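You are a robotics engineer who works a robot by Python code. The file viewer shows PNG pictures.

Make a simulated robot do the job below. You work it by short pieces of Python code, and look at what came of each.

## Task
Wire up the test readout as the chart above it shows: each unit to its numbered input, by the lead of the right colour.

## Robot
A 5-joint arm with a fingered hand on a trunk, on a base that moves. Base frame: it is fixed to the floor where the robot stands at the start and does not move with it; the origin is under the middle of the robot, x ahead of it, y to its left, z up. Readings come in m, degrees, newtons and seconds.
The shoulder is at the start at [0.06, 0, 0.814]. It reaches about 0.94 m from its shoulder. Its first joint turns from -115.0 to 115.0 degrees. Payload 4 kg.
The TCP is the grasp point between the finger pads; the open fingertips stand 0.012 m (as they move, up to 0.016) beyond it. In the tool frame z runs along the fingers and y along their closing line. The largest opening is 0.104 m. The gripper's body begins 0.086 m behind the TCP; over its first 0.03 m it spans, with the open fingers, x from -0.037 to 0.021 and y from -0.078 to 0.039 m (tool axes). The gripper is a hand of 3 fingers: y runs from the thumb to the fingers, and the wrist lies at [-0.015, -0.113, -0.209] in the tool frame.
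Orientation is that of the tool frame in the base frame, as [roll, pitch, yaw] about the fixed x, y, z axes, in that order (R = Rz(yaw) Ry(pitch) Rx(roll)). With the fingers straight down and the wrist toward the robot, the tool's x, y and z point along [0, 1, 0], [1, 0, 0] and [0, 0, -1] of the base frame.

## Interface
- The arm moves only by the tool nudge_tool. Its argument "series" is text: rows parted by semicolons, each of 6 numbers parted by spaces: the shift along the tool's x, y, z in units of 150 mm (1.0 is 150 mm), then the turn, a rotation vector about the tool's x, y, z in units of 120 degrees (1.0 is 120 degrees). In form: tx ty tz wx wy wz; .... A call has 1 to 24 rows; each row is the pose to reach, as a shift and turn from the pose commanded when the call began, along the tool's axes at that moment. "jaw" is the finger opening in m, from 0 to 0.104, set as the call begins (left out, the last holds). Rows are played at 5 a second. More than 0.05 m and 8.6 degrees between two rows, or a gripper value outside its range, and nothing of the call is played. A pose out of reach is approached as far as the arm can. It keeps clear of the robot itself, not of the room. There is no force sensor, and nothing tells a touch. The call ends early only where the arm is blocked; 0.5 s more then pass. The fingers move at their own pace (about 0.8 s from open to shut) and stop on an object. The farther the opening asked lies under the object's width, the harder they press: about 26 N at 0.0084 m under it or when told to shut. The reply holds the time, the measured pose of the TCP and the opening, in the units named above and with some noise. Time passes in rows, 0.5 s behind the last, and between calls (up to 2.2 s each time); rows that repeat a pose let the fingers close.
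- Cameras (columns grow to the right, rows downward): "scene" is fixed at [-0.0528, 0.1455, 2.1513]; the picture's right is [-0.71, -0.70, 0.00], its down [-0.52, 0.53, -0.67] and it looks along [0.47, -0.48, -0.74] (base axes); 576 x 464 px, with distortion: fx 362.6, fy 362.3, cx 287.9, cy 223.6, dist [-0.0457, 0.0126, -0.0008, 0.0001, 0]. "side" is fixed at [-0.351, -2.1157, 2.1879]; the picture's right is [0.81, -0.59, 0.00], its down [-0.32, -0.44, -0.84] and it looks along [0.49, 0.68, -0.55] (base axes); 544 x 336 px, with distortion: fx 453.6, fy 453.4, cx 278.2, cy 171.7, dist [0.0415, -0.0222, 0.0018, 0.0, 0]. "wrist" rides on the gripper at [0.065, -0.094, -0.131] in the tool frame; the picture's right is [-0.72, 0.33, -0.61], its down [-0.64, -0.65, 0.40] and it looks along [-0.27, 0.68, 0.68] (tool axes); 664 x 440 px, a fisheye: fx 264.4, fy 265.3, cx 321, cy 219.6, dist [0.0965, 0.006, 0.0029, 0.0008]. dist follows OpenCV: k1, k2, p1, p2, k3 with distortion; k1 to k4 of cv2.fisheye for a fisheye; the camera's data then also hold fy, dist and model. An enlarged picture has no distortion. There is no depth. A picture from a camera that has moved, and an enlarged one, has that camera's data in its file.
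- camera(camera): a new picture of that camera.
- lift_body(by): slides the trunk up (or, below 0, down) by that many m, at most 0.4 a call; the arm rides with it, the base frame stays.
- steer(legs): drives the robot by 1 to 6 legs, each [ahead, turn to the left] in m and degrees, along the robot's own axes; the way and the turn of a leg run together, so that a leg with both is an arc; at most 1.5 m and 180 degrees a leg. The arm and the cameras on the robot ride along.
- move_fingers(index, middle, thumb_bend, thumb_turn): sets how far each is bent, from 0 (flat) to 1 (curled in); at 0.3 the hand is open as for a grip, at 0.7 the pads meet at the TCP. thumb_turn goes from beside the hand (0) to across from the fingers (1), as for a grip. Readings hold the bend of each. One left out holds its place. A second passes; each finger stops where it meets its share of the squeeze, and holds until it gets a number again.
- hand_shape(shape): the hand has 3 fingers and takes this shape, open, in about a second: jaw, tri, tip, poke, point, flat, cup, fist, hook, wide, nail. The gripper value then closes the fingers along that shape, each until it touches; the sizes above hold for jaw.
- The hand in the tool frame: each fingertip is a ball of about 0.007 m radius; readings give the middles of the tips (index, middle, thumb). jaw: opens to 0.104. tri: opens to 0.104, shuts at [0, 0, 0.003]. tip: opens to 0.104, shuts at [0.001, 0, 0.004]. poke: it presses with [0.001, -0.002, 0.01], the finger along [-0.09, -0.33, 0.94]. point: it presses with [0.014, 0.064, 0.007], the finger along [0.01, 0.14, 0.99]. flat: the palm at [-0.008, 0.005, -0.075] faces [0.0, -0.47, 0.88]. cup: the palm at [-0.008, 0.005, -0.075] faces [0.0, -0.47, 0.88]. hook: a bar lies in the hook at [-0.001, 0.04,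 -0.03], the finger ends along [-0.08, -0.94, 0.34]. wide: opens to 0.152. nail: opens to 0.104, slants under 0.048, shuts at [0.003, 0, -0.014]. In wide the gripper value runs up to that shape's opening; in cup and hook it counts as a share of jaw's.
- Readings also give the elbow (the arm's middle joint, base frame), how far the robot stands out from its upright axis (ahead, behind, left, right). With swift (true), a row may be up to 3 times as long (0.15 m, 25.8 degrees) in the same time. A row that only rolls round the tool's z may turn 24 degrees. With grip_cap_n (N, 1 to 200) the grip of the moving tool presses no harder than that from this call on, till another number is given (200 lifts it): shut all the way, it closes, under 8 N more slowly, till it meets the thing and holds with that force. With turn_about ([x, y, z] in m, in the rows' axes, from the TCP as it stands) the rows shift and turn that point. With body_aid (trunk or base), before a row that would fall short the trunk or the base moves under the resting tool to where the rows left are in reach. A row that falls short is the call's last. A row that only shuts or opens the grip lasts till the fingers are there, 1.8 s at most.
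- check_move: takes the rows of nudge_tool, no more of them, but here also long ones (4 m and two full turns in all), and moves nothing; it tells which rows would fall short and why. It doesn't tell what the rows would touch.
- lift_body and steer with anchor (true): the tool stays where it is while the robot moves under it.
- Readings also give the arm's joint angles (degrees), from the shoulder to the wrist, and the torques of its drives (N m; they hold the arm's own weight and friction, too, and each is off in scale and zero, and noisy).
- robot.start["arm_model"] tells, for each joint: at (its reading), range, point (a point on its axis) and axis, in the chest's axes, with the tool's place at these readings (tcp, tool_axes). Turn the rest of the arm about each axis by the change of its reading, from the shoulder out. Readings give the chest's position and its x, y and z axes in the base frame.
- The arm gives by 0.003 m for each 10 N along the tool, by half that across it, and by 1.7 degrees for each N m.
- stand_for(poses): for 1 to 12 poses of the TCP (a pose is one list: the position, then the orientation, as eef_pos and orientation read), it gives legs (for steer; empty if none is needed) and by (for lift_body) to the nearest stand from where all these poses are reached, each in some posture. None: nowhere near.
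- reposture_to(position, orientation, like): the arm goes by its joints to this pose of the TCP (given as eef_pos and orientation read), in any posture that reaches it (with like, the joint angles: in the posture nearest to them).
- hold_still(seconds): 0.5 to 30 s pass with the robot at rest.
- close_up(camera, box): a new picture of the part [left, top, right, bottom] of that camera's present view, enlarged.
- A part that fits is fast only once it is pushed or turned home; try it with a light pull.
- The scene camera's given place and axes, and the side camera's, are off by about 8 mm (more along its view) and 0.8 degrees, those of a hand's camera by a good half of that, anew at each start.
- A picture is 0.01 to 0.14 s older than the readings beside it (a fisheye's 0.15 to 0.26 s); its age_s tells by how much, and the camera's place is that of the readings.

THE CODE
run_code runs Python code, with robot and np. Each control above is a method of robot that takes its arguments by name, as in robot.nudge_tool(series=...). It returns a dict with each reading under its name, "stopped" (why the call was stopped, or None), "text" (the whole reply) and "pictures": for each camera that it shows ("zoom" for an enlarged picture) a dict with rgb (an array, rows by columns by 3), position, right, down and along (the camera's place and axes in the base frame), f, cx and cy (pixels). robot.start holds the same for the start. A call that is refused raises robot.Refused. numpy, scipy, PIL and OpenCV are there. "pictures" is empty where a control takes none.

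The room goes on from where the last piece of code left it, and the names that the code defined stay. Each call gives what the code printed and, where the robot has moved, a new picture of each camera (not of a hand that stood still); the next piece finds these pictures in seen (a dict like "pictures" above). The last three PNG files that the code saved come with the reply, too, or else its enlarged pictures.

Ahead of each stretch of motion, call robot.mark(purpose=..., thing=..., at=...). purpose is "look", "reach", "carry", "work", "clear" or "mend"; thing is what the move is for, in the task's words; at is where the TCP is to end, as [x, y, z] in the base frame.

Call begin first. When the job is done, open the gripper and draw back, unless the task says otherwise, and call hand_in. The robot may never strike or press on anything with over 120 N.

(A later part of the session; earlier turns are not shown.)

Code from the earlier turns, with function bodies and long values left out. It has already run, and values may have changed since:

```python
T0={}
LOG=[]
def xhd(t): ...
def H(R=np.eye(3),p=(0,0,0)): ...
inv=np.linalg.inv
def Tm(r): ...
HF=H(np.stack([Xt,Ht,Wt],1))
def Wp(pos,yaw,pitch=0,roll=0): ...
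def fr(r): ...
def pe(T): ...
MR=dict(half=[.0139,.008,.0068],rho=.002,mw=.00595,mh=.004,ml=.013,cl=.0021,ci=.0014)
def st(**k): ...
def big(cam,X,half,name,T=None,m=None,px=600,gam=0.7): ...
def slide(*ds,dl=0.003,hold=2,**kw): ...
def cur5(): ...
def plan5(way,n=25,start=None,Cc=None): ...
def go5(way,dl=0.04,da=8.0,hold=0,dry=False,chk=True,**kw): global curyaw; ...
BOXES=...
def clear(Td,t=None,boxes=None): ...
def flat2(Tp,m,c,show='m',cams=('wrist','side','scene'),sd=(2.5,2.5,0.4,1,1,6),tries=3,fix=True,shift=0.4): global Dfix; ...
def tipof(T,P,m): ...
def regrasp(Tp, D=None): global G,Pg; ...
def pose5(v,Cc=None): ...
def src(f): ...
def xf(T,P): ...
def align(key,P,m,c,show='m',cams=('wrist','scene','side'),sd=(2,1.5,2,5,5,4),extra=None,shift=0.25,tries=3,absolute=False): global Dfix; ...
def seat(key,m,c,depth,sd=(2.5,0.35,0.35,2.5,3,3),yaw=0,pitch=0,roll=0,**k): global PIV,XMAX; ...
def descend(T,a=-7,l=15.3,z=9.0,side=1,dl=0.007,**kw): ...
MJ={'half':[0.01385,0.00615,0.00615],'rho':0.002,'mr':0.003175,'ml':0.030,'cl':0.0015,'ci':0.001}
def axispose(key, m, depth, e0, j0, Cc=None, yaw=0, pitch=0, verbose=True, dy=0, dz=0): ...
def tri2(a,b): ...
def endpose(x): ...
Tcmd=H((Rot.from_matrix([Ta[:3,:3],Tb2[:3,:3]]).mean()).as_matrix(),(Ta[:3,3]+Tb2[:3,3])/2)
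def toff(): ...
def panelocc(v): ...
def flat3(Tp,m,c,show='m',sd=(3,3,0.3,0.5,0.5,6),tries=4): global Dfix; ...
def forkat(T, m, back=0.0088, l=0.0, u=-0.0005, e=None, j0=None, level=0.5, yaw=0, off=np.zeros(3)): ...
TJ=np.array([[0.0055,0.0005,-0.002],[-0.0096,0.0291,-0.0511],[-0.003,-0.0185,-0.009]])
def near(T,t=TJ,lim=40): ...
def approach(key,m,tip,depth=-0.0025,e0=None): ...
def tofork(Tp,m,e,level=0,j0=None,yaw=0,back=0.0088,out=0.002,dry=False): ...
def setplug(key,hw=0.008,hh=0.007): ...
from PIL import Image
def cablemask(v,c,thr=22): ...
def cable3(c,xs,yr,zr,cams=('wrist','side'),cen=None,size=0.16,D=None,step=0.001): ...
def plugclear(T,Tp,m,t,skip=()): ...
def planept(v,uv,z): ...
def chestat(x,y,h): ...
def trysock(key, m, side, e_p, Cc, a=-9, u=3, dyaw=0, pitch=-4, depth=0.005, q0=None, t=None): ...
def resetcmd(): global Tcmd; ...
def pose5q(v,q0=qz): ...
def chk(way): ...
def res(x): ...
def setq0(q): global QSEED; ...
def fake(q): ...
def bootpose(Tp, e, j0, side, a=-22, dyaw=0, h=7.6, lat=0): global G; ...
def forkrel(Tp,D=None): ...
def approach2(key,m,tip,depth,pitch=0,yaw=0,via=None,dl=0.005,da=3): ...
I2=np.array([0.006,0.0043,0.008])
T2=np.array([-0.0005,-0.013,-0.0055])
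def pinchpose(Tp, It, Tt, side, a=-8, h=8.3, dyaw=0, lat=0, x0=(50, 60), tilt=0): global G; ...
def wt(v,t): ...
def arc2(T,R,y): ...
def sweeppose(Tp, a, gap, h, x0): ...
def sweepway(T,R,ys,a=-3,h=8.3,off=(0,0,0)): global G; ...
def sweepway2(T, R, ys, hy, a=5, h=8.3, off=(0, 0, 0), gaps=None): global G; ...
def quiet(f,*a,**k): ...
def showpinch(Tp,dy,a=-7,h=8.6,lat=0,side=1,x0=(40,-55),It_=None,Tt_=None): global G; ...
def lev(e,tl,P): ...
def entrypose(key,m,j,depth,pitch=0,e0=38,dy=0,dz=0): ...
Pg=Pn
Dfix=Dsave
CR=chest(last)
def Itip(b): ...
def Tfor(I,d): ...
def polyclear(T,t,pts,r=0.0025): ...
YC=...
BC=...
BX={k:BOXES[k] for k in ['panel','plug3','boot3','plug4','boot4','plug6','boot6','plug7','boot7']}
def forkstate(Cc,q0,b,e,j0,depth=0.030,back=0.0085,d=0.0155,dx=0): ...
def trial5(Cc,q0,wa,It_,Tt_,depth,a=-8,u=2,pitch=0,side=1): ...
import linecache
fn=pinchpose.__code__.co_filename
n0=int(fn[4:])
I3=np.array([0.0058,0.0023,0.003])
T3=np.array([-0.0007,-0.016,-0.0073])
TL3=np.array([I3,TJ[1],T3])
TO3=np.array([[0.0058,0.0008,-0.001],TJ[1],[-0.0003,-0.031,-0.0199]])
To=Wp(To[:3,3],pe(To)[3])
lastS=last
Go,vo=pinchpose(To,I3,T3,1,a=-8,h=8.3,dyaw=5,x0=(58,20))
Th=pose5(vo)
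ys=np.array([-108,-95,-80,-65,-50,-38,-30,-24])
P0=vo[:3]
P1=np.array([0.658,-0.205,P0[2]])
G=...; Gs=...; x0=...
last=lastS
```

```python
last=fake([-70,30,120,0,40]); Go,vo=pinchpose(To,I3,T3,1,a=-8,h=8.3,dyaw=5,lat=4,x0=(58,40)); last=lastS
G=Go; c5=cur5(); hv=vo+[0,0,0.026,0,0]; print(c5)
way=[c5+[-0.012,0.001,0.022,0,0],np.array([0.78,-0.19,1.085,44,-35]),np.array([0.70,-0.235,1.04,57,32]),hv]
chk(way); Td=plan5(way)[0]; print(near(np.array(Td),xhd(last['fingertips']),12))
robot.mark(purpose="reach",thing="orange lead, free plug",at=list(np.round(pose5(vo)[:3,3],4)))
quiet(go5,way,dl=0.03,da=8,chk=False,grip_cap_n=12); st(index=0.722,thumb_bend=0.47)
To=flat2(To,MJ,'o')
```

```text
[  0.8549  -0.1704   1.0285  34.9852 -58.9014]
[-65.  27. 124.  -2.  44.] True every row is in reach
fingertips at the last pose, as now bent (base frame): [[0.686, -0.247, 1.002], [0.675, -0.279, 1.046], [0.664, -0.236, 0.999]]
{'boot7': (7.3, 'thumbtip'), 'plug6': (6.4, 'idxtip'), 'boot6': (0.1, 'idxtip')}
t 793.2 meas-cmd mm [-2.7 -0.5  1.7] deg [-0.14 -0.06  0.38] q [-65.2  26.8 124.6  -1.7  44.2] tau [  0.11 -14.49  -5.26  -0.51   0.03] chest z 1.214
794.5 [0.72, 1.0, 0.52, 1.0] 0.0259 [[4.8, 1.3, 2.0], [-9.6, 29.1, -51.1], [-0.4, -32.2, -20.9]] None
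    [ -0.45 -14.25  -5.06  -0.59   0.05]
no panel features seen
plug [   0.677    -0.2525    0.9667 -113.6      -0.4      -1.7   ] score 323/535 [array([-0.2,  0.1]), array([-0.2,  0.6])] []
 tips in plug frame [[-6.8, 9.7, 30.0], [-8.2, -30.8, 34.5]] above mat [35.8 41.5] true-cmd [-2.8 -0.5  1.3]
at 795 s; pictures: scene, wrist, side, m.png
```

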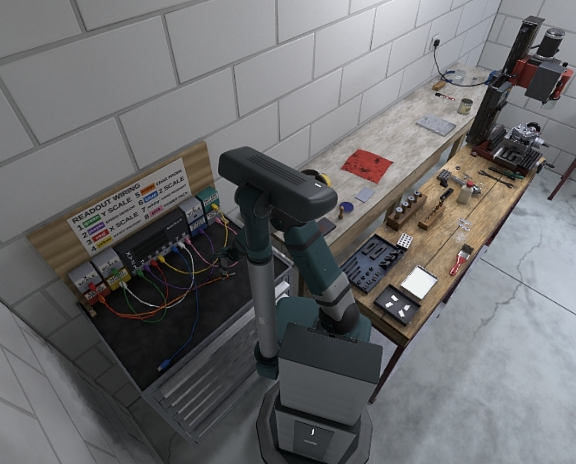

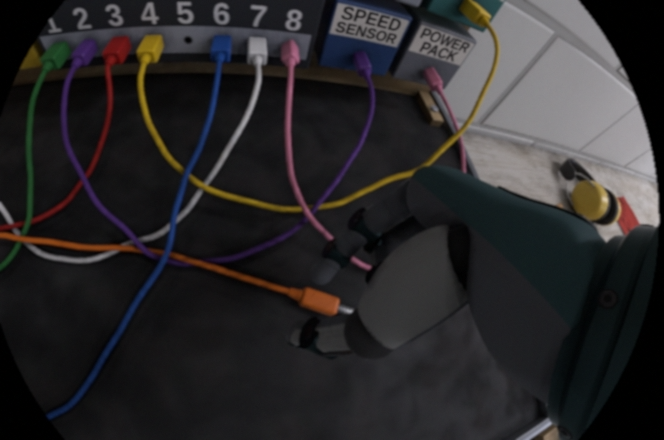

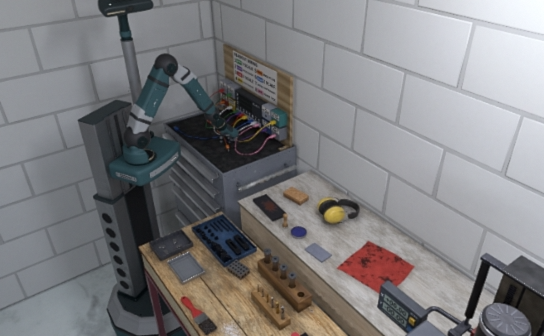

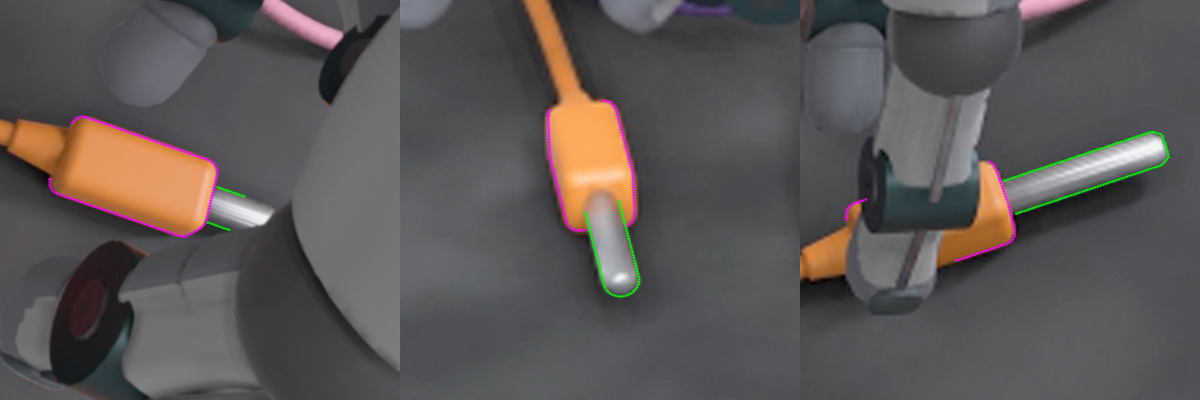

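```python
To=Wp(To[:3,3],pe(To)[3])
descend(To,a=-7.8,l=14.0,z=8.9,side=1)
To1=flat2(To,MJ,'o')
```

```text
t 795.7 meas-cmd mm [-1.7  1.8  0.7] deg [-0.06 -0.12  0.18] q [-65.1  31.1 123.7  -5.1  44.2] tau [ -0.5  -15.06  -4.57  -0.68   0.07] chest z 1.214
no panel features seen
plug [   0.6761   -0.2517    0.9667 -113.2      -0.1      -1.2   ] score 260/456 [array([ 0.7, -0. ]), array([-0. , -0.2])] []
 tips in plug frame [[-11.1, 15.7, 2.3], [-12.3, -24.9, 7.6]] above mat [ 8.1 14.2] true-cmd [-1.7  1.8  0.7]
at 796 s; pictures: scene, wrist, side, m.png
```

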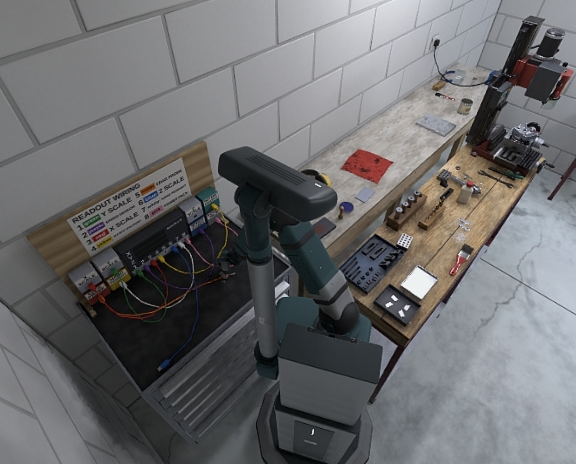

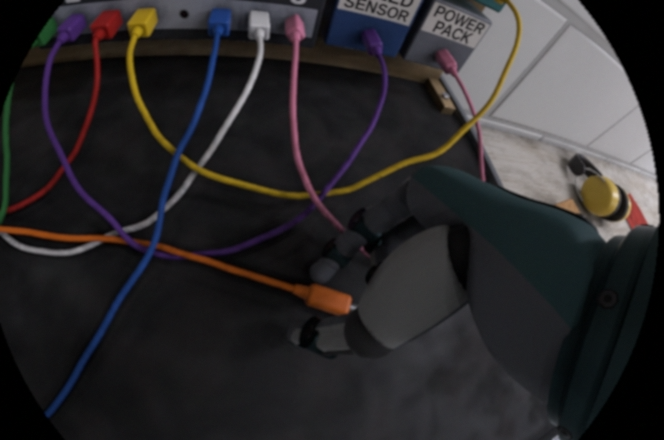

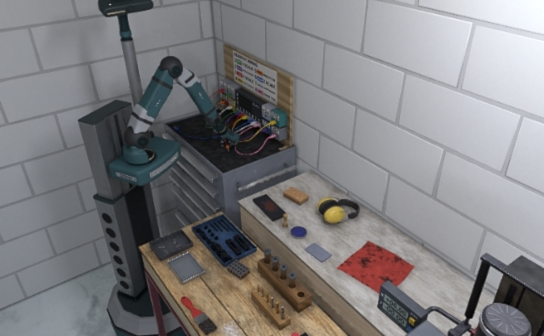

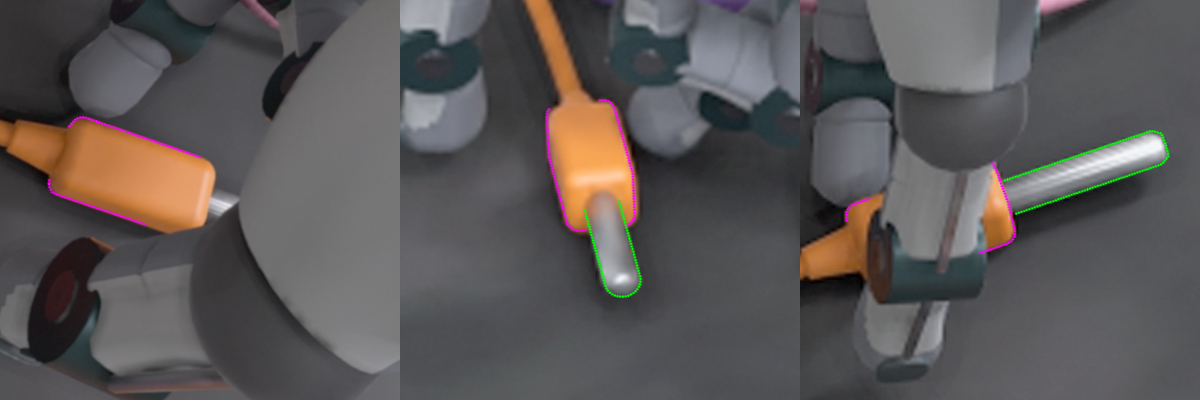

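```python
To=Wp(To1[:3,3],pe(To1)[3])
d=To[:3,:3]@np.array([0.0042,-0.0014,0.0006]); slide(d,dl=0.005,hold=0)
st(index=0.73,thumb_bend=0.672)
To1=flat2(To,MJ,'o',sd=(2,3,0.8,3,3,8),tries=4)
```

```text
t 796.4 meas-cmd mm [-1.4  1.7  1.9] deg [-0.09  0.02  0.31] q [-64.8  30.7 124.4  -5.4  43.9] tau [ -0.53 -14.45  -4.86  -0.59   0.1 ] chest z 1.214
797.7 [0.72, 1.0, 0.69, 1.0] 0.0077 [[6.1, 2.6, 3.8], [-9.6, 29.1, -51.1], [-1.7, -17.2, -7.6]] None
    [ -0.19 -14.21  -4.44  -0.45   0.04]
no panel features seen
plug [   0.6811   -0.2545    0.9664 -107.4      -0.8       1.2   ] score 212/392 [array([-0.1, -0.1]), array([-0.2,  0.8])] []
 tips in plug frame [[-6.1, 11.9, 3.5], [-5.7, -12.3, 3.9]] above mat [9.5 9.4] true-cmd [-1.3  1.4  1.3]
at 798 s; pictures: scene, wrist, side, m.png
```

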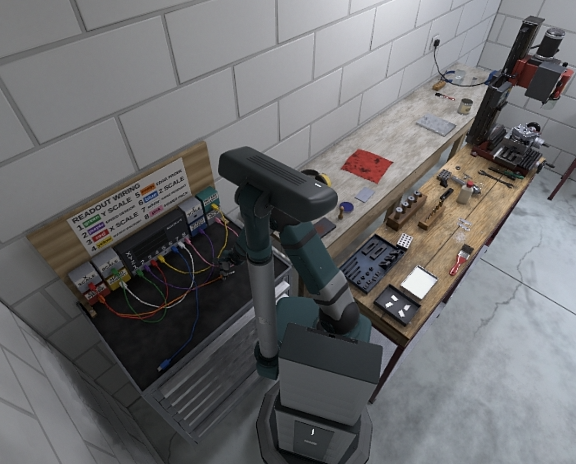

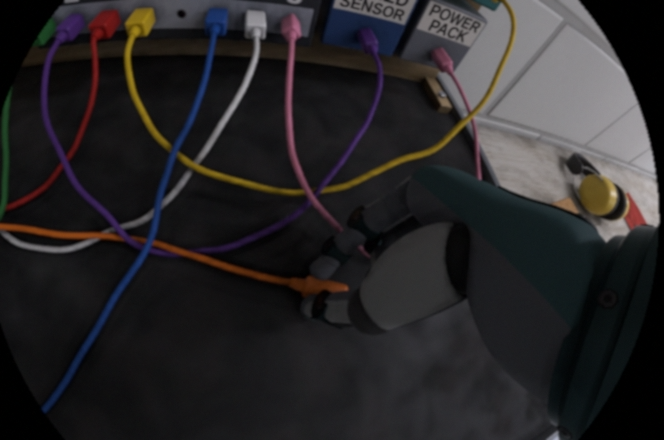

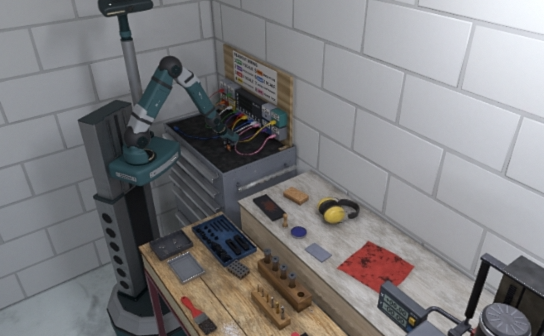

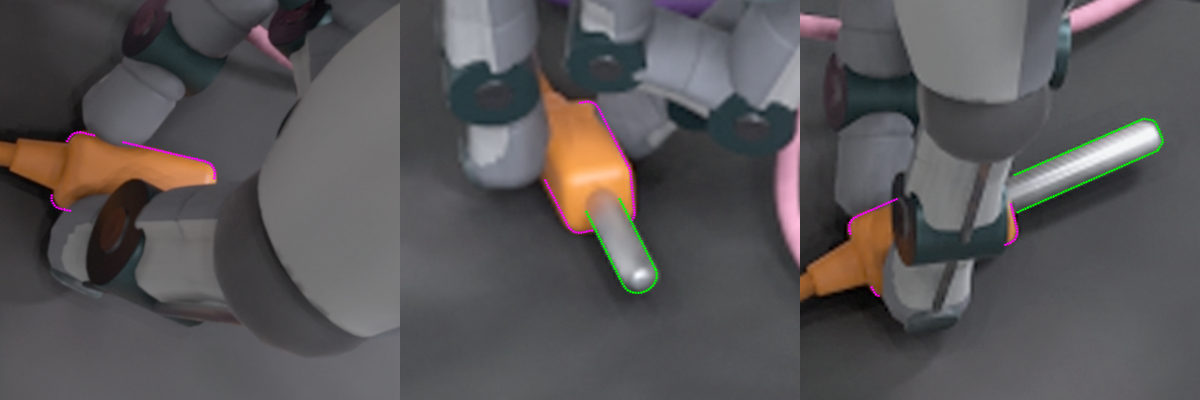

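```python
To=To1; I4=np.array([0.006,0.0022,0.003]); T4_=np.array([-0.001,-0.0185,-0.0088])
G=HF@H(p=(I4+T4_)/2); c5=cur5(); print(c5,(Tm(last)@G)[:3,3])
P0=c5[:3].copy(); P1=np.array([0.659,-0.206,P0[2]])
def swivelway(ys,P0,P1,y0,y1,h,It_,Tt_,side=1,k=1.25):
    x0=cur5()[3:]; W=[]
    for y in ys:
        s=(y-y0)/(y1-y0); P=P0+(P1-P0)*min(1,s*k)
        G_,v=pinchpose(Wp(P,y),It_,Tt_,side,a=0,h=h,x0=x0); x0=v[3:]; W.append(v)
    return W
way=swivelway([-95,-80,-62],P0,P1,-107.4,-24,8.0,I4,T4_); print(np.round(way,3))
robot.mark(purpose="carry",thing="orange lead, free plug to input 5",at=[0.85,-0.144,1.033])
quiet(go5,way,dl=0.008,da=6,chk=False,grip_cap_n=5); fr(last)
Pc=(Tm(last)@G)[:3,3]; Tq=Wp(Pc,-62,-6)@H(p=[0.006,0,-0.003])
To1=flat2(Tq,MJ,'o',sd=(2.5,2.5,1.5,6,10,8),tries=5)
```

```text
[ 0.6829 -0.2493  0.9694 59.6977 44.0372] [ 0.6817 -0.2479  0.9707]
[[ 0.678 -0.241  0.969 61.209 29.446]
 [ 0.673 -0.232  0.969 61.582 14.882]
 [ 0.667 -0.22   0.969 59.952 -2.347]]
t 800.2 meas-cmd mm [-2.2  1.3  1.8] deg [-0.01 -0.07  0.08] q [-71.6  30.1 121.9  -2.1  -2.2] tau [ -1.45 -13.57  -3.38  -0.25   0.02] chest z 1.214
800.2 [0.71, 1.0, 0.67, 1.0] 0.0087 [[6.8, 3.8, 5.0], [-9.6, 29.1, -51.1], [0.3, -16.1, -7.2]] None
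no panel features seen
plug [  0.6719  -0.2234   0.9664 -67.6     -2.6     -2.5   ] score 147/268 [array([-0.2,  0.4])] []
 tips in plug frame [[-8.7, 9.8, 3.9], [-6.7, -14.4, 3.5]] above mat [8.8 9.6] true-cmd [-2.2  1.3  1.8]
at 800 s; pictures: scene, wrist, side, m.png
```

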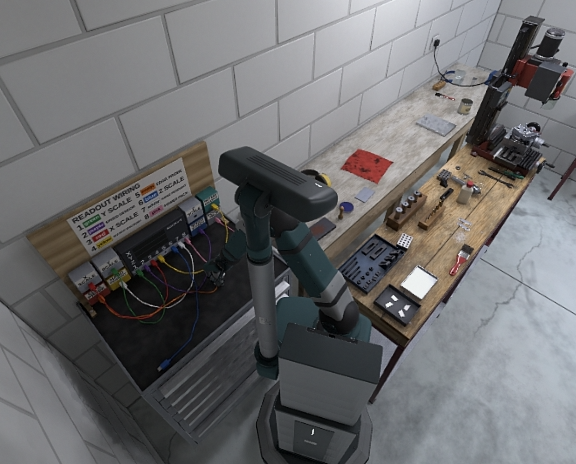

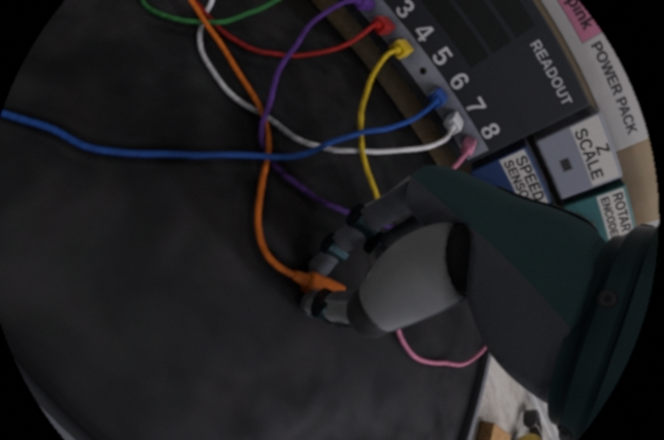

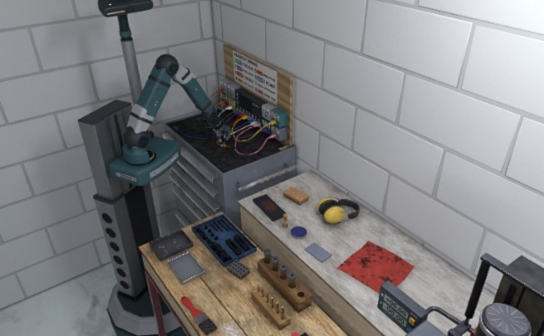

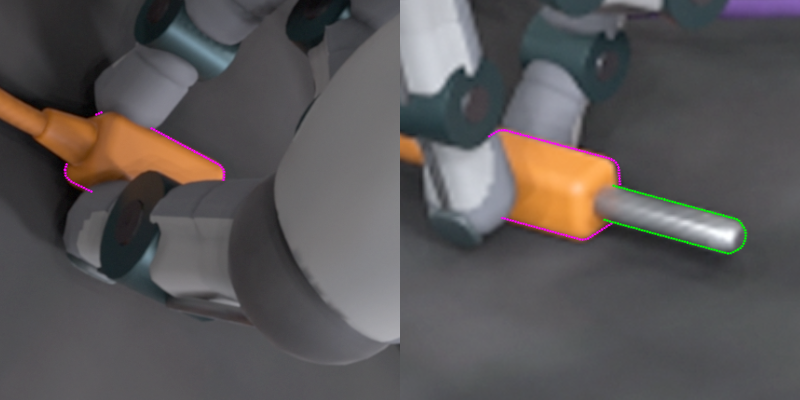

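```python
I4=np.array([0.0062,0.003,0.004]); T4_=np.array([-0.0003,-0.017,-0.0078]); G=HF@H(p=(I4+T4_)/2)
way=swivelway([-48,-37,-29,-23],P0,P1,-107.4,-24,7.9,I4,T4_); print(np.round(way,3))
print(near(np.array(plan5(way)[0]),xhd(last['fingertips']),15))
quiet(go5,way,dl=0.008,da=5,chk=False); fr(last)
Pc=(Tm(last)@G)[:3,3]; Tq=Wp(Pc,-28,-3)@H(p=[0.0075,0,-0.003])
To1=flat2(Tq,MJ,'o',sd=(2.5,2.5,1.5,6,8,8),tries=5); print('w',np.round((inv(To1)@Tm(last)@HF)[:3,2],3))
```

```text
[[  0.662  -0.211   0.968  55.631 -16.884]
 [  0.659  -0.206   0.968  50.855 -28.431]
 [  0.659  -0.206   0.968  44.923 -37.977]
 [  0.659  -0.206   0.968  38.082 -45.921]]
{'mat': (-0.3, 'thumbtip')}
t 802.9 meas-cmd mm [-1.5  1.3  1.5] deg [0.03 0.16 0.12] q [-77.5  30.9 136.8 -39.5 -45.8] tau [  0.33 -11.62  -2.13  -0.32   0.02] chest z 1.214
802.9 [0.71, 1.0, 0.66, 1.0] 0.009 [[6.8, 3.8, 5.0], [-9.6, 29.1, -51.1], [0.3, -16.1, -7.2]] None
no panel features seen
plug [  0.6653  -0.2053   0.9698 -25.5     -7.5     -3.4   ] score 142/261 [array([-0.2,  0.7])] []
 tips in plug frame [[-7.8, 10.5, 1.3], [-7.0, -13.8, 0.1]] above mat [8.9 9.2] true-cmd [-1.5  1.3  1.5]
w [ 0.506  0.557 -0.659]
at 803 s; pictures: scene, wrist, side, m.png
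```

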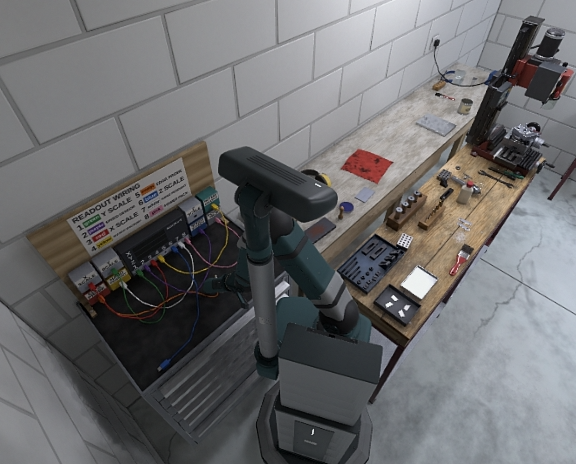

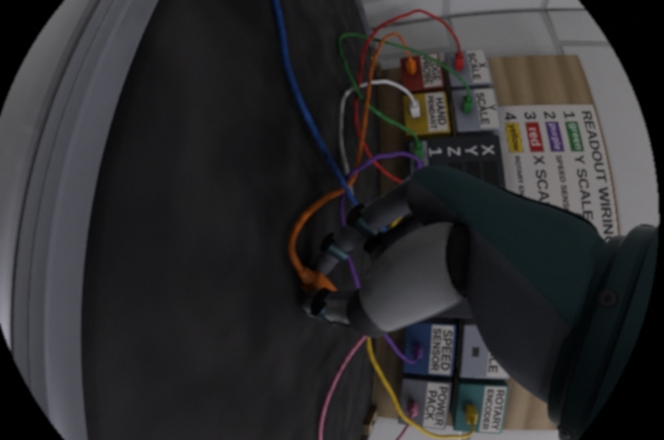

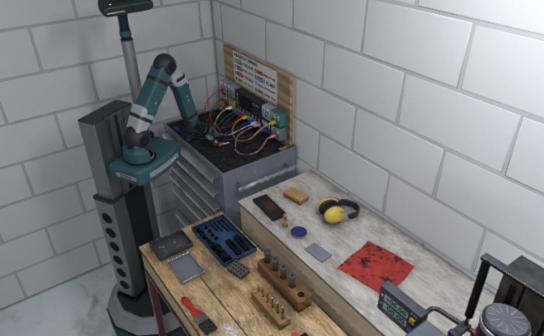

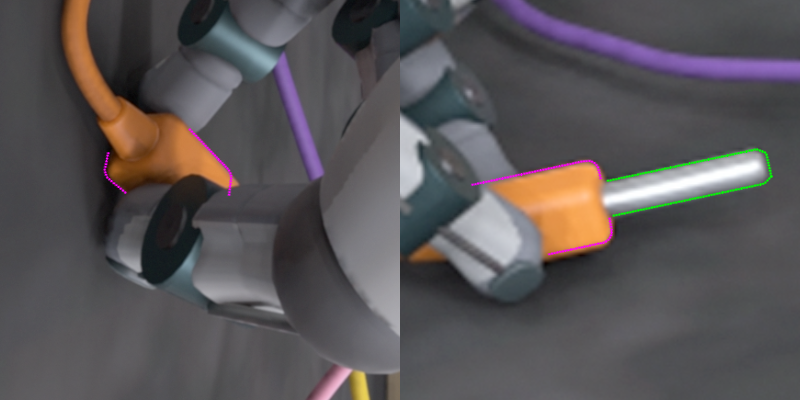

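```python
To=To1; regrasp(To,Dfix); tl=xhd(last['fingertips'])
for pitch,yaw in [(0,0),(-6,0),(-6,-4),(0,-5)]:
  for d in [0,0.009]:
    v,T_=axispose('5',MJ,d,55,-70,yaw=yaw,pitch=pitch,verbose=False); cl=clear([T_],tl,BX); ks=sorted(cl,key=lambda k:cl[k][0])[:3]
    print(pitch,yaw,d,np.round(v,3),pe(T_@G@Pg)[5],[(k,float(cl[k][0]),cl[k][1]) for k in ks],'y',polyclear(T_,tl,YC),'b',polyclear(T_,tl,BC))
```

```text
w in plug frame [ 0.506  0.557 -0.659] pinch a,u [-7.4  0.7]
0 0 0 [  0.841  -0.143   1.031  57.925 -74.167] -29.4 [('boot4', 6.3, 'idx2'), ('boot6', 11.7, 'thumbtip'), ('boot3', 16.3, 'idx1')] y (-4.5, 'idx2', 0.84) b (11.4, 'thumbtip', 0.844)
0 0 0.009 [  0.85   -0.143   1.031  57.969 -74.428] -29.5 [('boot4', -2.4, 'idx2'), ('plug4', 8.1, 'idx2'), ('boot6', 8.2, 'thumbtip')] y (-4.9, 'idx2', 0.848) b (10.3, 'thumbtip', 0.853)
-6 0 0 [  0.841  -0.143   1.026  51.647 -74.287] -27.5 [('boot4', 6.2, 'idx2'), ('boot6', 11.5, 'thumbtip'), ('plug4', 16.1, 'mid1')] y (-7.1, 'idx2', 0.839) b (9.8, 'thumbtip', 0.843)
-6 0 0.009 [  0.85   -0.143   1.026  51.698 -74.546] -27.7 [('boot4', -2.4, 'idx2'), ('boot6', 7.7, 'thumbtip'), ('plug4', 8.0, 'idx2')] y (-9.3, 'idx2', 0.846) b (8.9, 'thumbtip', 0.852)
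-6 -4 0 [  0.842  -0.14    1.026  50.565 -69.498] -24.3 [('boot4', 4.3, 'idx2'), ('boot3', 12.6, 'idx1'), ('boot6', 14.5, 'thumbtip')] y (-9.3, 'idx2', 0.841) b (13.0, 'thumbtip', 0.843)
-6 -4 0.009 [  0.851  -0.14    1.026  50.631 -69.758] -24.5 [('boot4', -4.8, 'idx2'), ('boot3', 5.8, 'idx1'), ('plug4', 6.2, 'idx2')] y (-7.6, 'idx2', 0.85) b (12.2, 'thumbtip', 0.852)
0 -5 0 [  0.841  -0.139   1.031  56.72  -68.139] -25.9 [('boot4', 3.7, 'idx2'), ('boot3', 12.5, 'idx1'), ('plug4', 14.7, 'idx2')] y (-5.1, 'idx2', 0.842) b (15.1, 'thumbtip', 0.843)
0 -5 0.009 [  0.85   -0.139   1.031  56.781 -68.402] -26.0 [('boot4', -5.3, 'idx2'), ('plug4', 5.7, 'idx2'), ('boot3', 6.9, 'idx1')] y (-6.7, 'idx2', 0.852) b (14.1, 'thumbtip', 0.853)
at 803 s; pictures: none, as the robot has not moved
```

```python
v5,T5=axispose('5',MJ,-0.012,55,-70,yaw=2,pitch=2,dz=0.004,verbose=False); c5=cur5(); print(v5,c5)
way=[c5+[0.001,0.002,0.022,1,-1],np.r_[0.69,-0.185,1.05,46,-56],np.r_[0.77,-0.152,1.068,v5[3]-2,v5[4]+3],v5+[-0.005,0,0.014,0,0],v5]
chk(way); Td=np.array(plan5(way)[0]); print(near(Td[20:],tl,14))
slide([0,0,0.0003],hold=1,grip_cap_n=15); fr(last)
quiet(go5,way,dl=0.02,da=5,chk=False,hold=1); fr(last)
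T,tip,Pn=align('5',Pg,MJ,'o',sd=(2.5,2,2,6,8,8),tries=4)
```

```text
[  0.8292  -0.1451   1.0367  60.3363 -76.2289] [  0.6601  -0.2033   0.9681  38.075  -45.9334]
[-80.  43.  84.  24. -76.] True every row is in reach
fingertips at the last pose, as now bent (base frame): [[0.827, -0.134, 1.032], [0.813, -0.116, 1.092], [0.829, -0.155, 1.044]]
{}
t 803.7 meas-cmd mm [-1.6  1.3  1.1] deg [ 0.02 -0.1   0.13] q [-77.5  30.9 136.9 -39.8 -45.9] tau [  0.01 -11.93  -1.92  -0.23   0.08] chest z 1.214
803.7 [0.71, 1.0, 0.65, 1.0] 0.009 [[6.9, 2.7, 6.2], [-9.6, 29.1, -51.1], [-2.6, -14.5, -7.7]] None
t 807.1 meas-cmd mm [-2.1  3.   0.8] deg [ 0.08 -0.07  0.17] q [-80.1  42.5  84.4  23.3 -76.2] tau [ -0.51 -20.44  -6.78  -0.58   0.06] chest z 1.214
807.1 [0.71, 1.0, 0.68, 1.0] 0.0088 [[6.9, 2.7, 6.2], [-9.6, 29.1, -51.1], [-2.0, -13.7, -6.3]] None
wristfix [-0.42 -1.4   0.22  0.23 -0.02 -0.16] d6(0.1,-0.1) d7(0.0,0.5) d8(-0.1,-0.2)
tip-socket mm [-14.3  13.   11.3] ypr [ 16.7  -4.9 -30.6] score 95/242 in G [  0.0095  -0.0003   0.0003   9.3    -13.3     -0.6   ] others []
at 807 s; pictures: scene, wrist, side, m.png
```

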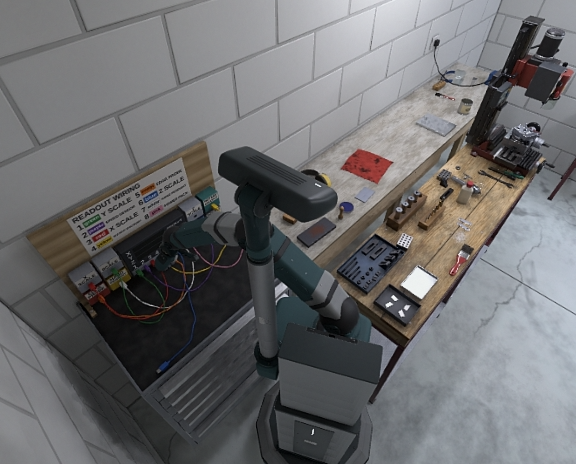

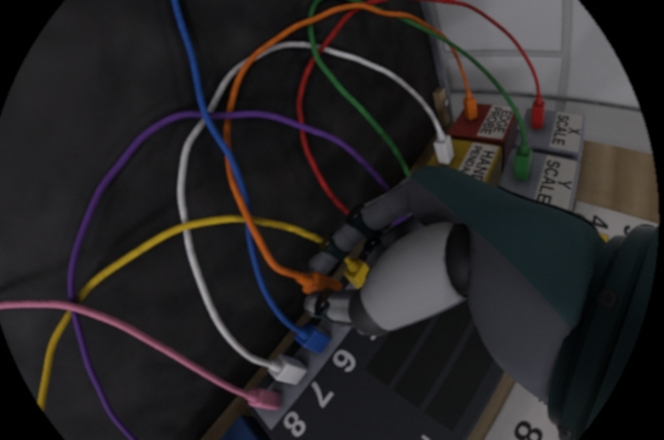

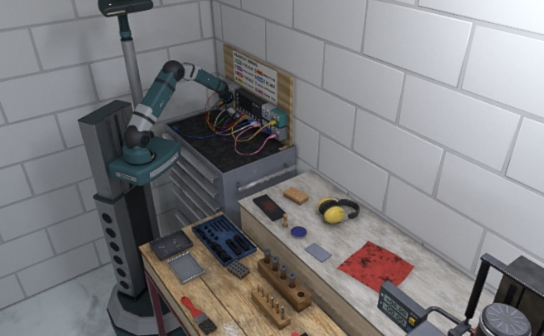

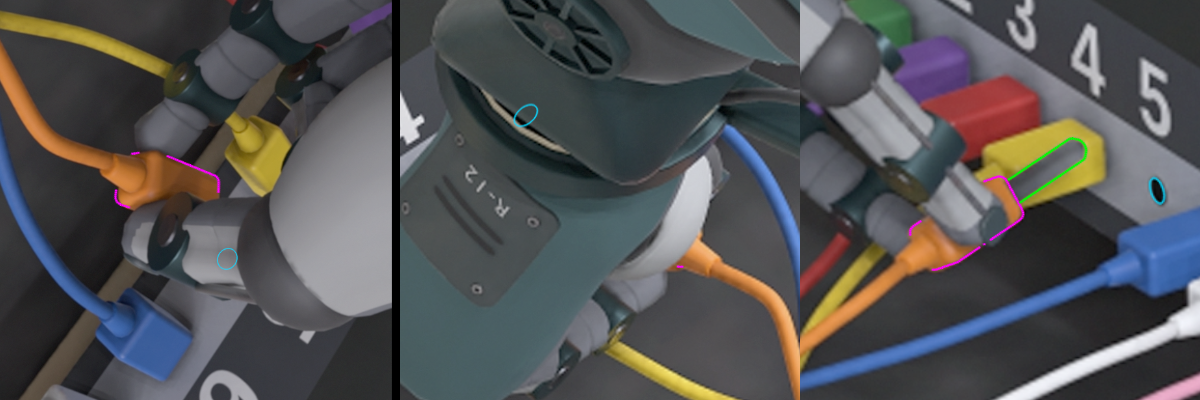

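```python
Pg=Pn
T,tip,Pg=align('5',Pg,MJ,'o',sd=(2,2,2,4,4,6),tries=4,cams=('wrist','side')); tl=xhd(last['fingertips'])
print(np.round(xf(inv(G@Pg),np.array(last['fingertips']))*1000,1).tolist(),'w',np.round((inv(G@Pg)@HF)[:3,2],3))
for pitch,yaw in [(0,0),(2,3),(-6,3),(0,7)]:
  for d in [0,0.009]:
    v,T_=axispose('5',MJ,d,60,-60,yaw=yaw,pitch=pitch,verbose=False); cl=clear([T_],tl,BX); ks=sorted(cl,key=lambda k:cl[k][0])[:3]
    print(pitch,yaw,d,np.round(v,3),pe(T_@G@Pg)[5],[(k,float(cl[k][0]),cl[k][1]) for k in ks],'y',polyclear(T_,tl,YC),'b',polyclear(T_,tl,BC))
```

```text
wristfix [-0.42 -1.42  0.22  0.23 -0.02 -0.16] d6(0.1,-0.1) d7(0.0,0.5) d8(-0.1,-0.2)
tip-socket mm [-14.2  13.2  11.2] ypr [ 16.9  -4.8 -30.7] score 97/238 in G [  0.0096  -0.0003   0.0003   9.5    -13.3     -0.7   ] others []
[[-7.7, 12.0, 0.7], [-12.2, -1.2, 64.4], [-8.3, -10.4, 2.8]] w [ 0.424  0.475 -0.771]
0 0 0 [  0.839  -0.141   1.031  63.659 -58.399] -23.3 [('boot4', 1.3, 'idx2'), ('boot3', 10.7, 'idx1'), ('plug4', 12.1, 'idx2')] y (-4.1, 'idx2', 0.845) b (14.8, 'thumbtip', 0.843)
0 0 0.009 [  0.848  -0.141   1.031  63.691 -58.635] -23.4 [('boot4', -7.3, 'idx2'), ('plug4', 3.1, 'idx2'), ('plug3', 7.1, 'idx1')] y (-4.9, 'idx2', 0.853) b (13.7, 'thumbtip', 0.852)
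2 3 0 [  0.839  -0.144   1.033  66.141 -61.794] -25.4 [('boot4', 2.9, 'idx2'), ('plug4', 12.5, 'mid1'), ('boot3', 12.6, 'idx1')] y (-2.2, 'idx2', 0.844) b (13.2, 'thumbtip', 0.844)
2 3 0.009 [  0.848  -0.144   1.033  66.165 -62.03 ] -25.5 [('boot4', -4.6, 'idx2'), ('plug4', 4.5, 'idx2'), ('plug3', 9.1, 'idx1')] y (-2.6, 'idx2', 0.852) b (12.0, 'thumbtip', 0.853)
-6 3 0 [  0.839  -0.144   1.026  57.9   -61.872] -23.4 [('boot4', 3.1, 'idx2'), ('plug4', 11.1, 'mid1'), ('boot3', 11.4, 'idx1')] y (-5.9, 'idx2', 0.844) b (10.9, 'thumbtip', 0.842)
-6 3 0.009 [  0.848  -0.144   1.026  57.932 -62.107] -23.5 [('boot4', -5.8, 'idx2'), ('plug4', 4.8, 'idx2'), ('boot3', 7.5, 'idx1')] y (-7.6, 'idx2', 0.852) b (10.0, 'thumbtip', 0.852)
0 7 0 [  0.839  -0.148   1.031  64.498 -66.302] -26.9 [('boot4', 4.9, 'idx2'), ('boot6', 9.9, 'thumbtip'), ('plug4', 12.4, 'mid1')] y (-2.2, 'idx2', 0.842) b (9.4, 'thumbtip', 0.844)
0 7 0.009 [  0.848  -0.148   1.031  64.516 -66.537] -27.0 [('boot4', -3.8, 'idx2'), ('boot6', 6.1, 'thumbtip'), ('plug4', 6.4, 'idx2')] y (-3.3, 'idx2', 0.85) b (8.2, 'thumbtip', 0.853)
at 807 s; pictures: m.png
```

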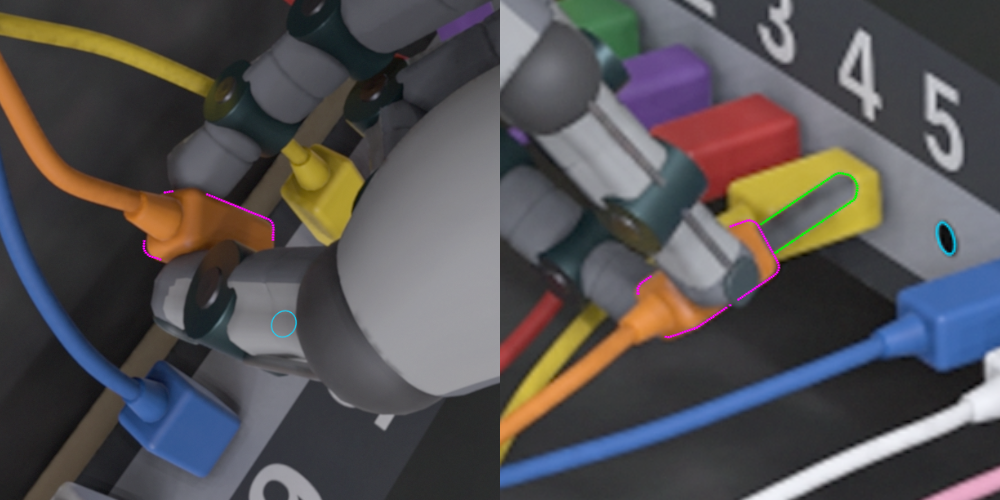

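```python
off=tipof(Tcmd,Pg,MJ)-T0['5']-tip; print('cmd-true',np.round(off*1000,1))
v,T_=axispose('5',MJ,-0.003+off[0]*0.8,64,-60,yaw=3,pitch=2,dy=off[1]*0.8,dz=off[2],verbose=False); print(v)
robot.mark(purpose="carry",thing="orange lead, free plug to input 5",at=list(np.round(T_[:3,3],4)))
quiet(go5,[v+[-0.005,0,0.002,-0.5,-2],v],dl=0.004,da=4,chk=False,hold=1); fr(last)
T,tip,Pg=align('5',Pg,MJ,'o',sd=(2,2,2,4,5,6),tries=4,cams=('wrist','side'))
```

```text
cmd-true [ 2.5 -1.6 -1.2]
[  0.8383  -0.1453   1.0319  66.1501 -61.8812]
t 808.6 meas-cmd mm [-0.9  1.5  0.6] deg [-0.08 -0.09  0.39] q [-79.1  48.3  72.6  35.3 -62. ] tau [ -0.64 -21.78  -7.17  -0.65   0.08] chest z 1.214
808.6 [0.71, 1.0, 0.68, 1.0] 0.0088 [[8.3, 2.8, 6.6], [-9.6, 29.1, -51.1], [-2.8, -14.4, -4.3]] None
wristfix [-3.26 -0.65  0.02 -0.01 -0.21  0.5 ] d6(0.1,0.3) d7(0.0,0.4) d8(-0.1,-0.6) xz(0.0,-0.2) xx(-0.1,-0.4)
tip-socket mm [-4.2  2.9 -1.4] ypr [  4.9   1.2 -28.1] score 106/243 in G [  0.0105   0.0021  -0.      10.3    -14.1     -3.6   ] others [(105, [-4.2, 2.8, -1.4], [4.8, 1.1, -28.7])]
at 809 s; pictures: scene, wrist, side, m.png
```

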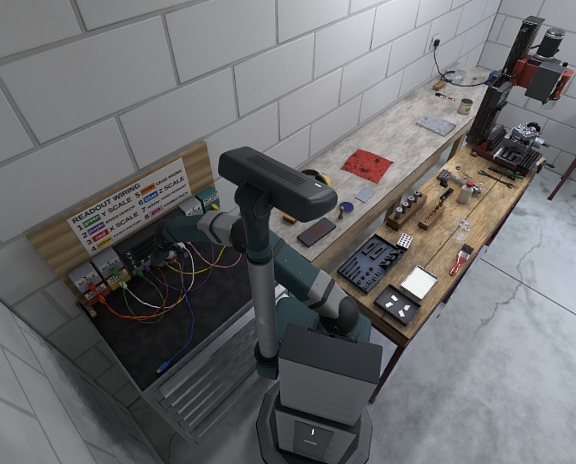

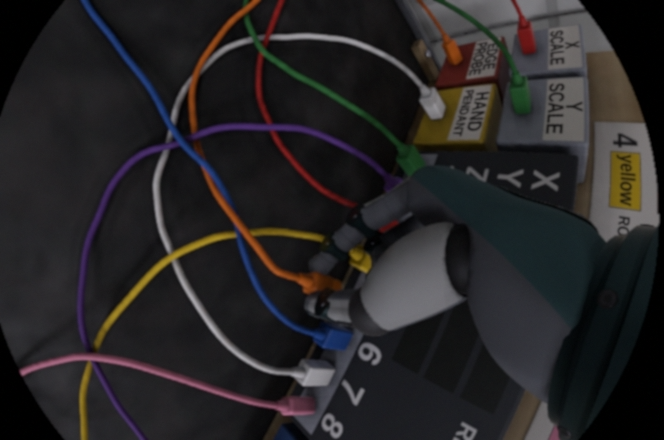

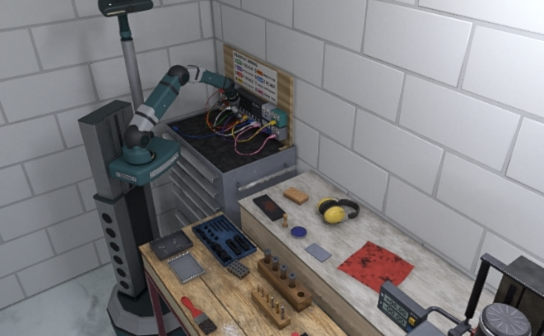

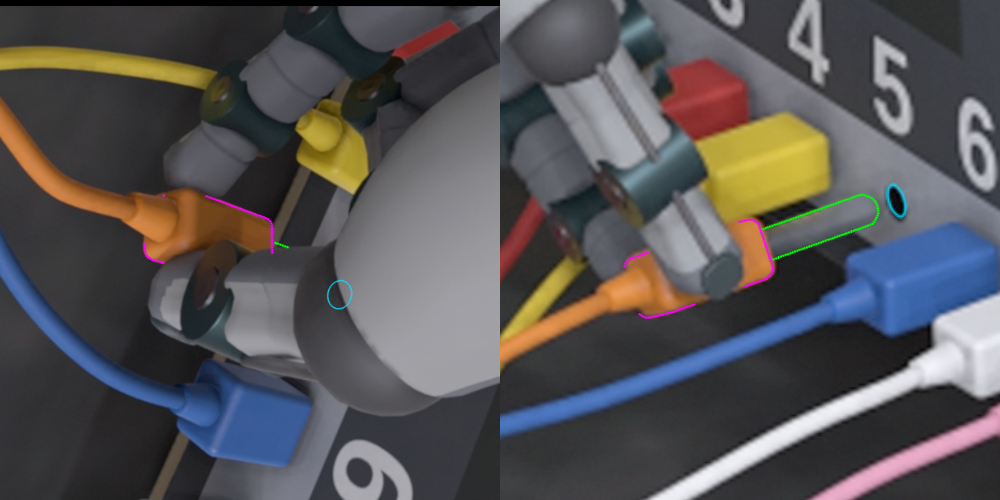

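```python
T_a=T.copy(); tip_a=tip.copy(); D5=Dfix.copy()
T2_,tip2,P2=align('5',Pg,MJ,'o',sd=(2,2,2,4,5,6),tries=3,cams=('wrist','side','scene'),show='m2')
q=big('scene',T[:3,3],0.045,'b1',px=800,gam=0.6)
im=np.array(Image.open('b1.png')); print(type(q), None if q is None else list(q.keys()))
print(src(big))
seat('6',MR,'b',0.0125,sd=(1,0.4,0.4,3,3,3),cams=('side','scene'),tries=2,show=None); Dfix=D5
```

```text
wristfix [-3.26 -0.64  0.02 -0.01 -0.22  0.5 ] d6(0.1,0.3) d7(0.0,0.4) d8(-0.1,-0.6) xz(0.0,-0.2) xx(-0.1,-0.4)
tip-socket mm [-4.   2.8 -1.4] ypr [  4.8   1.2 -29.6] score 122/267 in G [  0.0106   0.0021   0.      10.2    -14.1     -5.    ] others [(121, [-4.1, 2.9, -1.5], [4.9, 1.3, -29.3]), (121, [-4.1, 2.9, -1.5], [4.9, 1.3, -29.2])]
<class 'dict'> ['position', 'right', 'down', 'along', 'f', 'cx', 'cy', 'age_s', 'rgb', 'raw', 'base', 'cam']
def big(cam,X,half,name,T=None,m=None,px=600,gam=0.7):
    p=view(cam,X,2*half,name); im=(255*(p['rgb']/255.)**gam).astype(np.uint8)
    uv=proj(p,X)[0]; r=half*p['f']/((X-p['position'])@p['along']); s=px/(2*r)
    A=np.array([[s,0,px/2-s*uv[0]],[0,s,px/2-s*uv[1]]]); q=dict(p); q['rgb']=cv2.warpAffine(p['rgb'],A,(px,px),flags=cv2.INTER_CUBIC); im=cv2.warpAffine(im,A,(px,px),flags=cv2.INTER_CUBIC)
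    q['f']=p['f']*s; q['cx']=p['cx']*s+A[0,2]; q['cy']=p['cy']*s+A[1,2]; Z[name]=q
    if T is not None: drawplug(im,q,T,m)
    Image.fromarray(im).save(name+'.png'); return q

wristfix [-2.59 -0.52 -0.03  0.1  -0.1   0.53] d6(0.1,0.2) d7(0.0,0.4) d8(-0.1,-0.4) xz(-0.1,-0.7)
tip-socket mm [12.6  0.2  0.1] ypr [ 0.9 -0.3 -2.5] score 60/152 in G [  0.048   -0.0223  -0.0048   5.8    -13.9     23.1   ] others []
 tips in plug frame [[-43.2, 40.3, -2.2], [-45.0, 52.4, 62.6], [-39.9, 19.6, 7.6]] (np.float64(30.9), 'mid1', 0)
at 809 s; pictures: m2.png, b1.png
```

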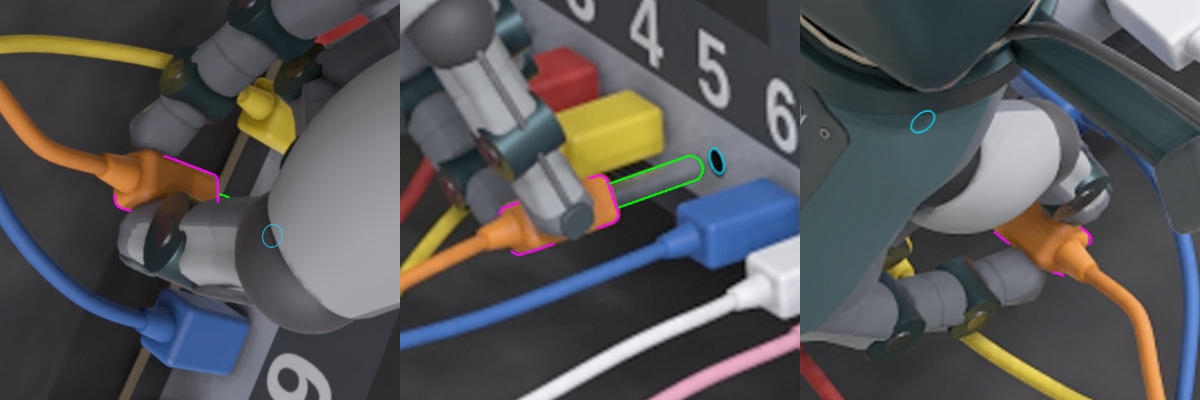

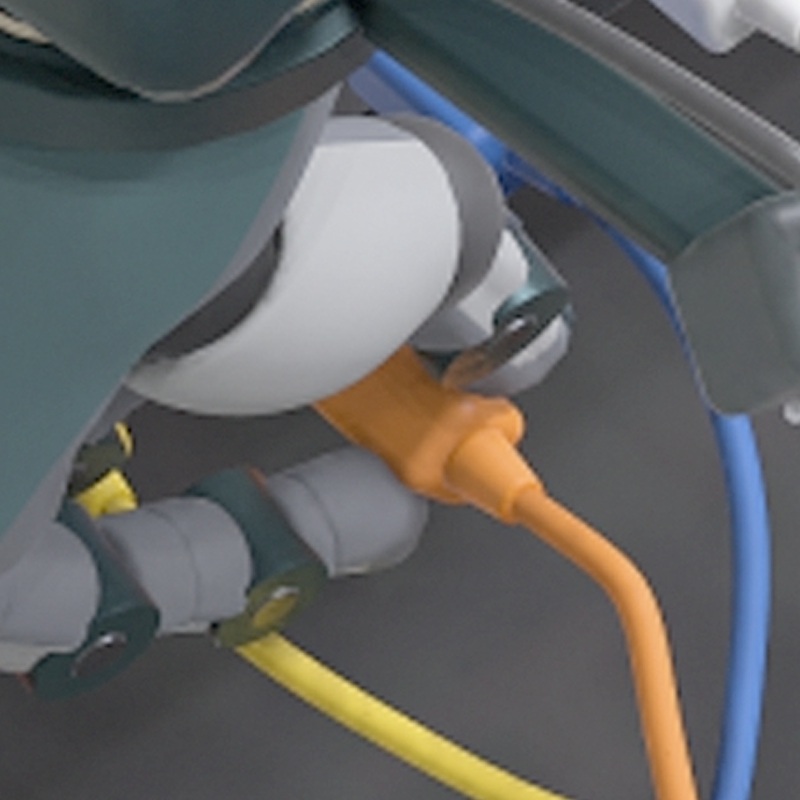

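```python
robot.mark(purpose="work",thing="orange lead into input 5",at=list(np.round(Tcmd[:3,3]+[0.012,-0.003,0.001],4)))
slide([0.001,-0.003,0.0015],[0.002,0,0],dl=0.002,hold=1); fr(last); rfree=last
T,tip,Pg=align('5',Pg,MJ,'o',sd=(2,2,2,3,3,5),tries=4,cams=('wrist','side','scene'))
q=big('side',T0['5']+[-0.008,0,0],0.016,'b1',px=700,gam=0.6)
```

```text
t 809.6 meas-cmd mm [-1.1  1.5  1. ] deg [-0.17 -0.07  0.25] q [-78.8  48.6  71.7  35.8 -62.2] tau [ -0.33 -21.96  -7.17  -0.51   0.04] chest z 1.214
809.6 [0.71, 1.0, 0.68, 1.0] 0.0088 [[8.3, 2.8, 6.6], [-9.6, 29.1, -51.1], [-2.8, -14.4, -4.3]] None
wristfix [-3.77 -1.04  1.15 -0.12 -0.14  0.08] d6(-0.0,0.0) d7(-0.0,0.1) xz(0.1,-0.1) xx(-0.1,-0.1)
tip-socket mm [ 0.1 -0.4 -0.2] ypr [  4.1   1.6 -28.5] score 118/273 in G [  0.0125   0.0036  -0.0006  10.2    -13.8     -3.7   ] others []
at 810 s; pictures: scene, wrist, side, m.png, b1.png
```

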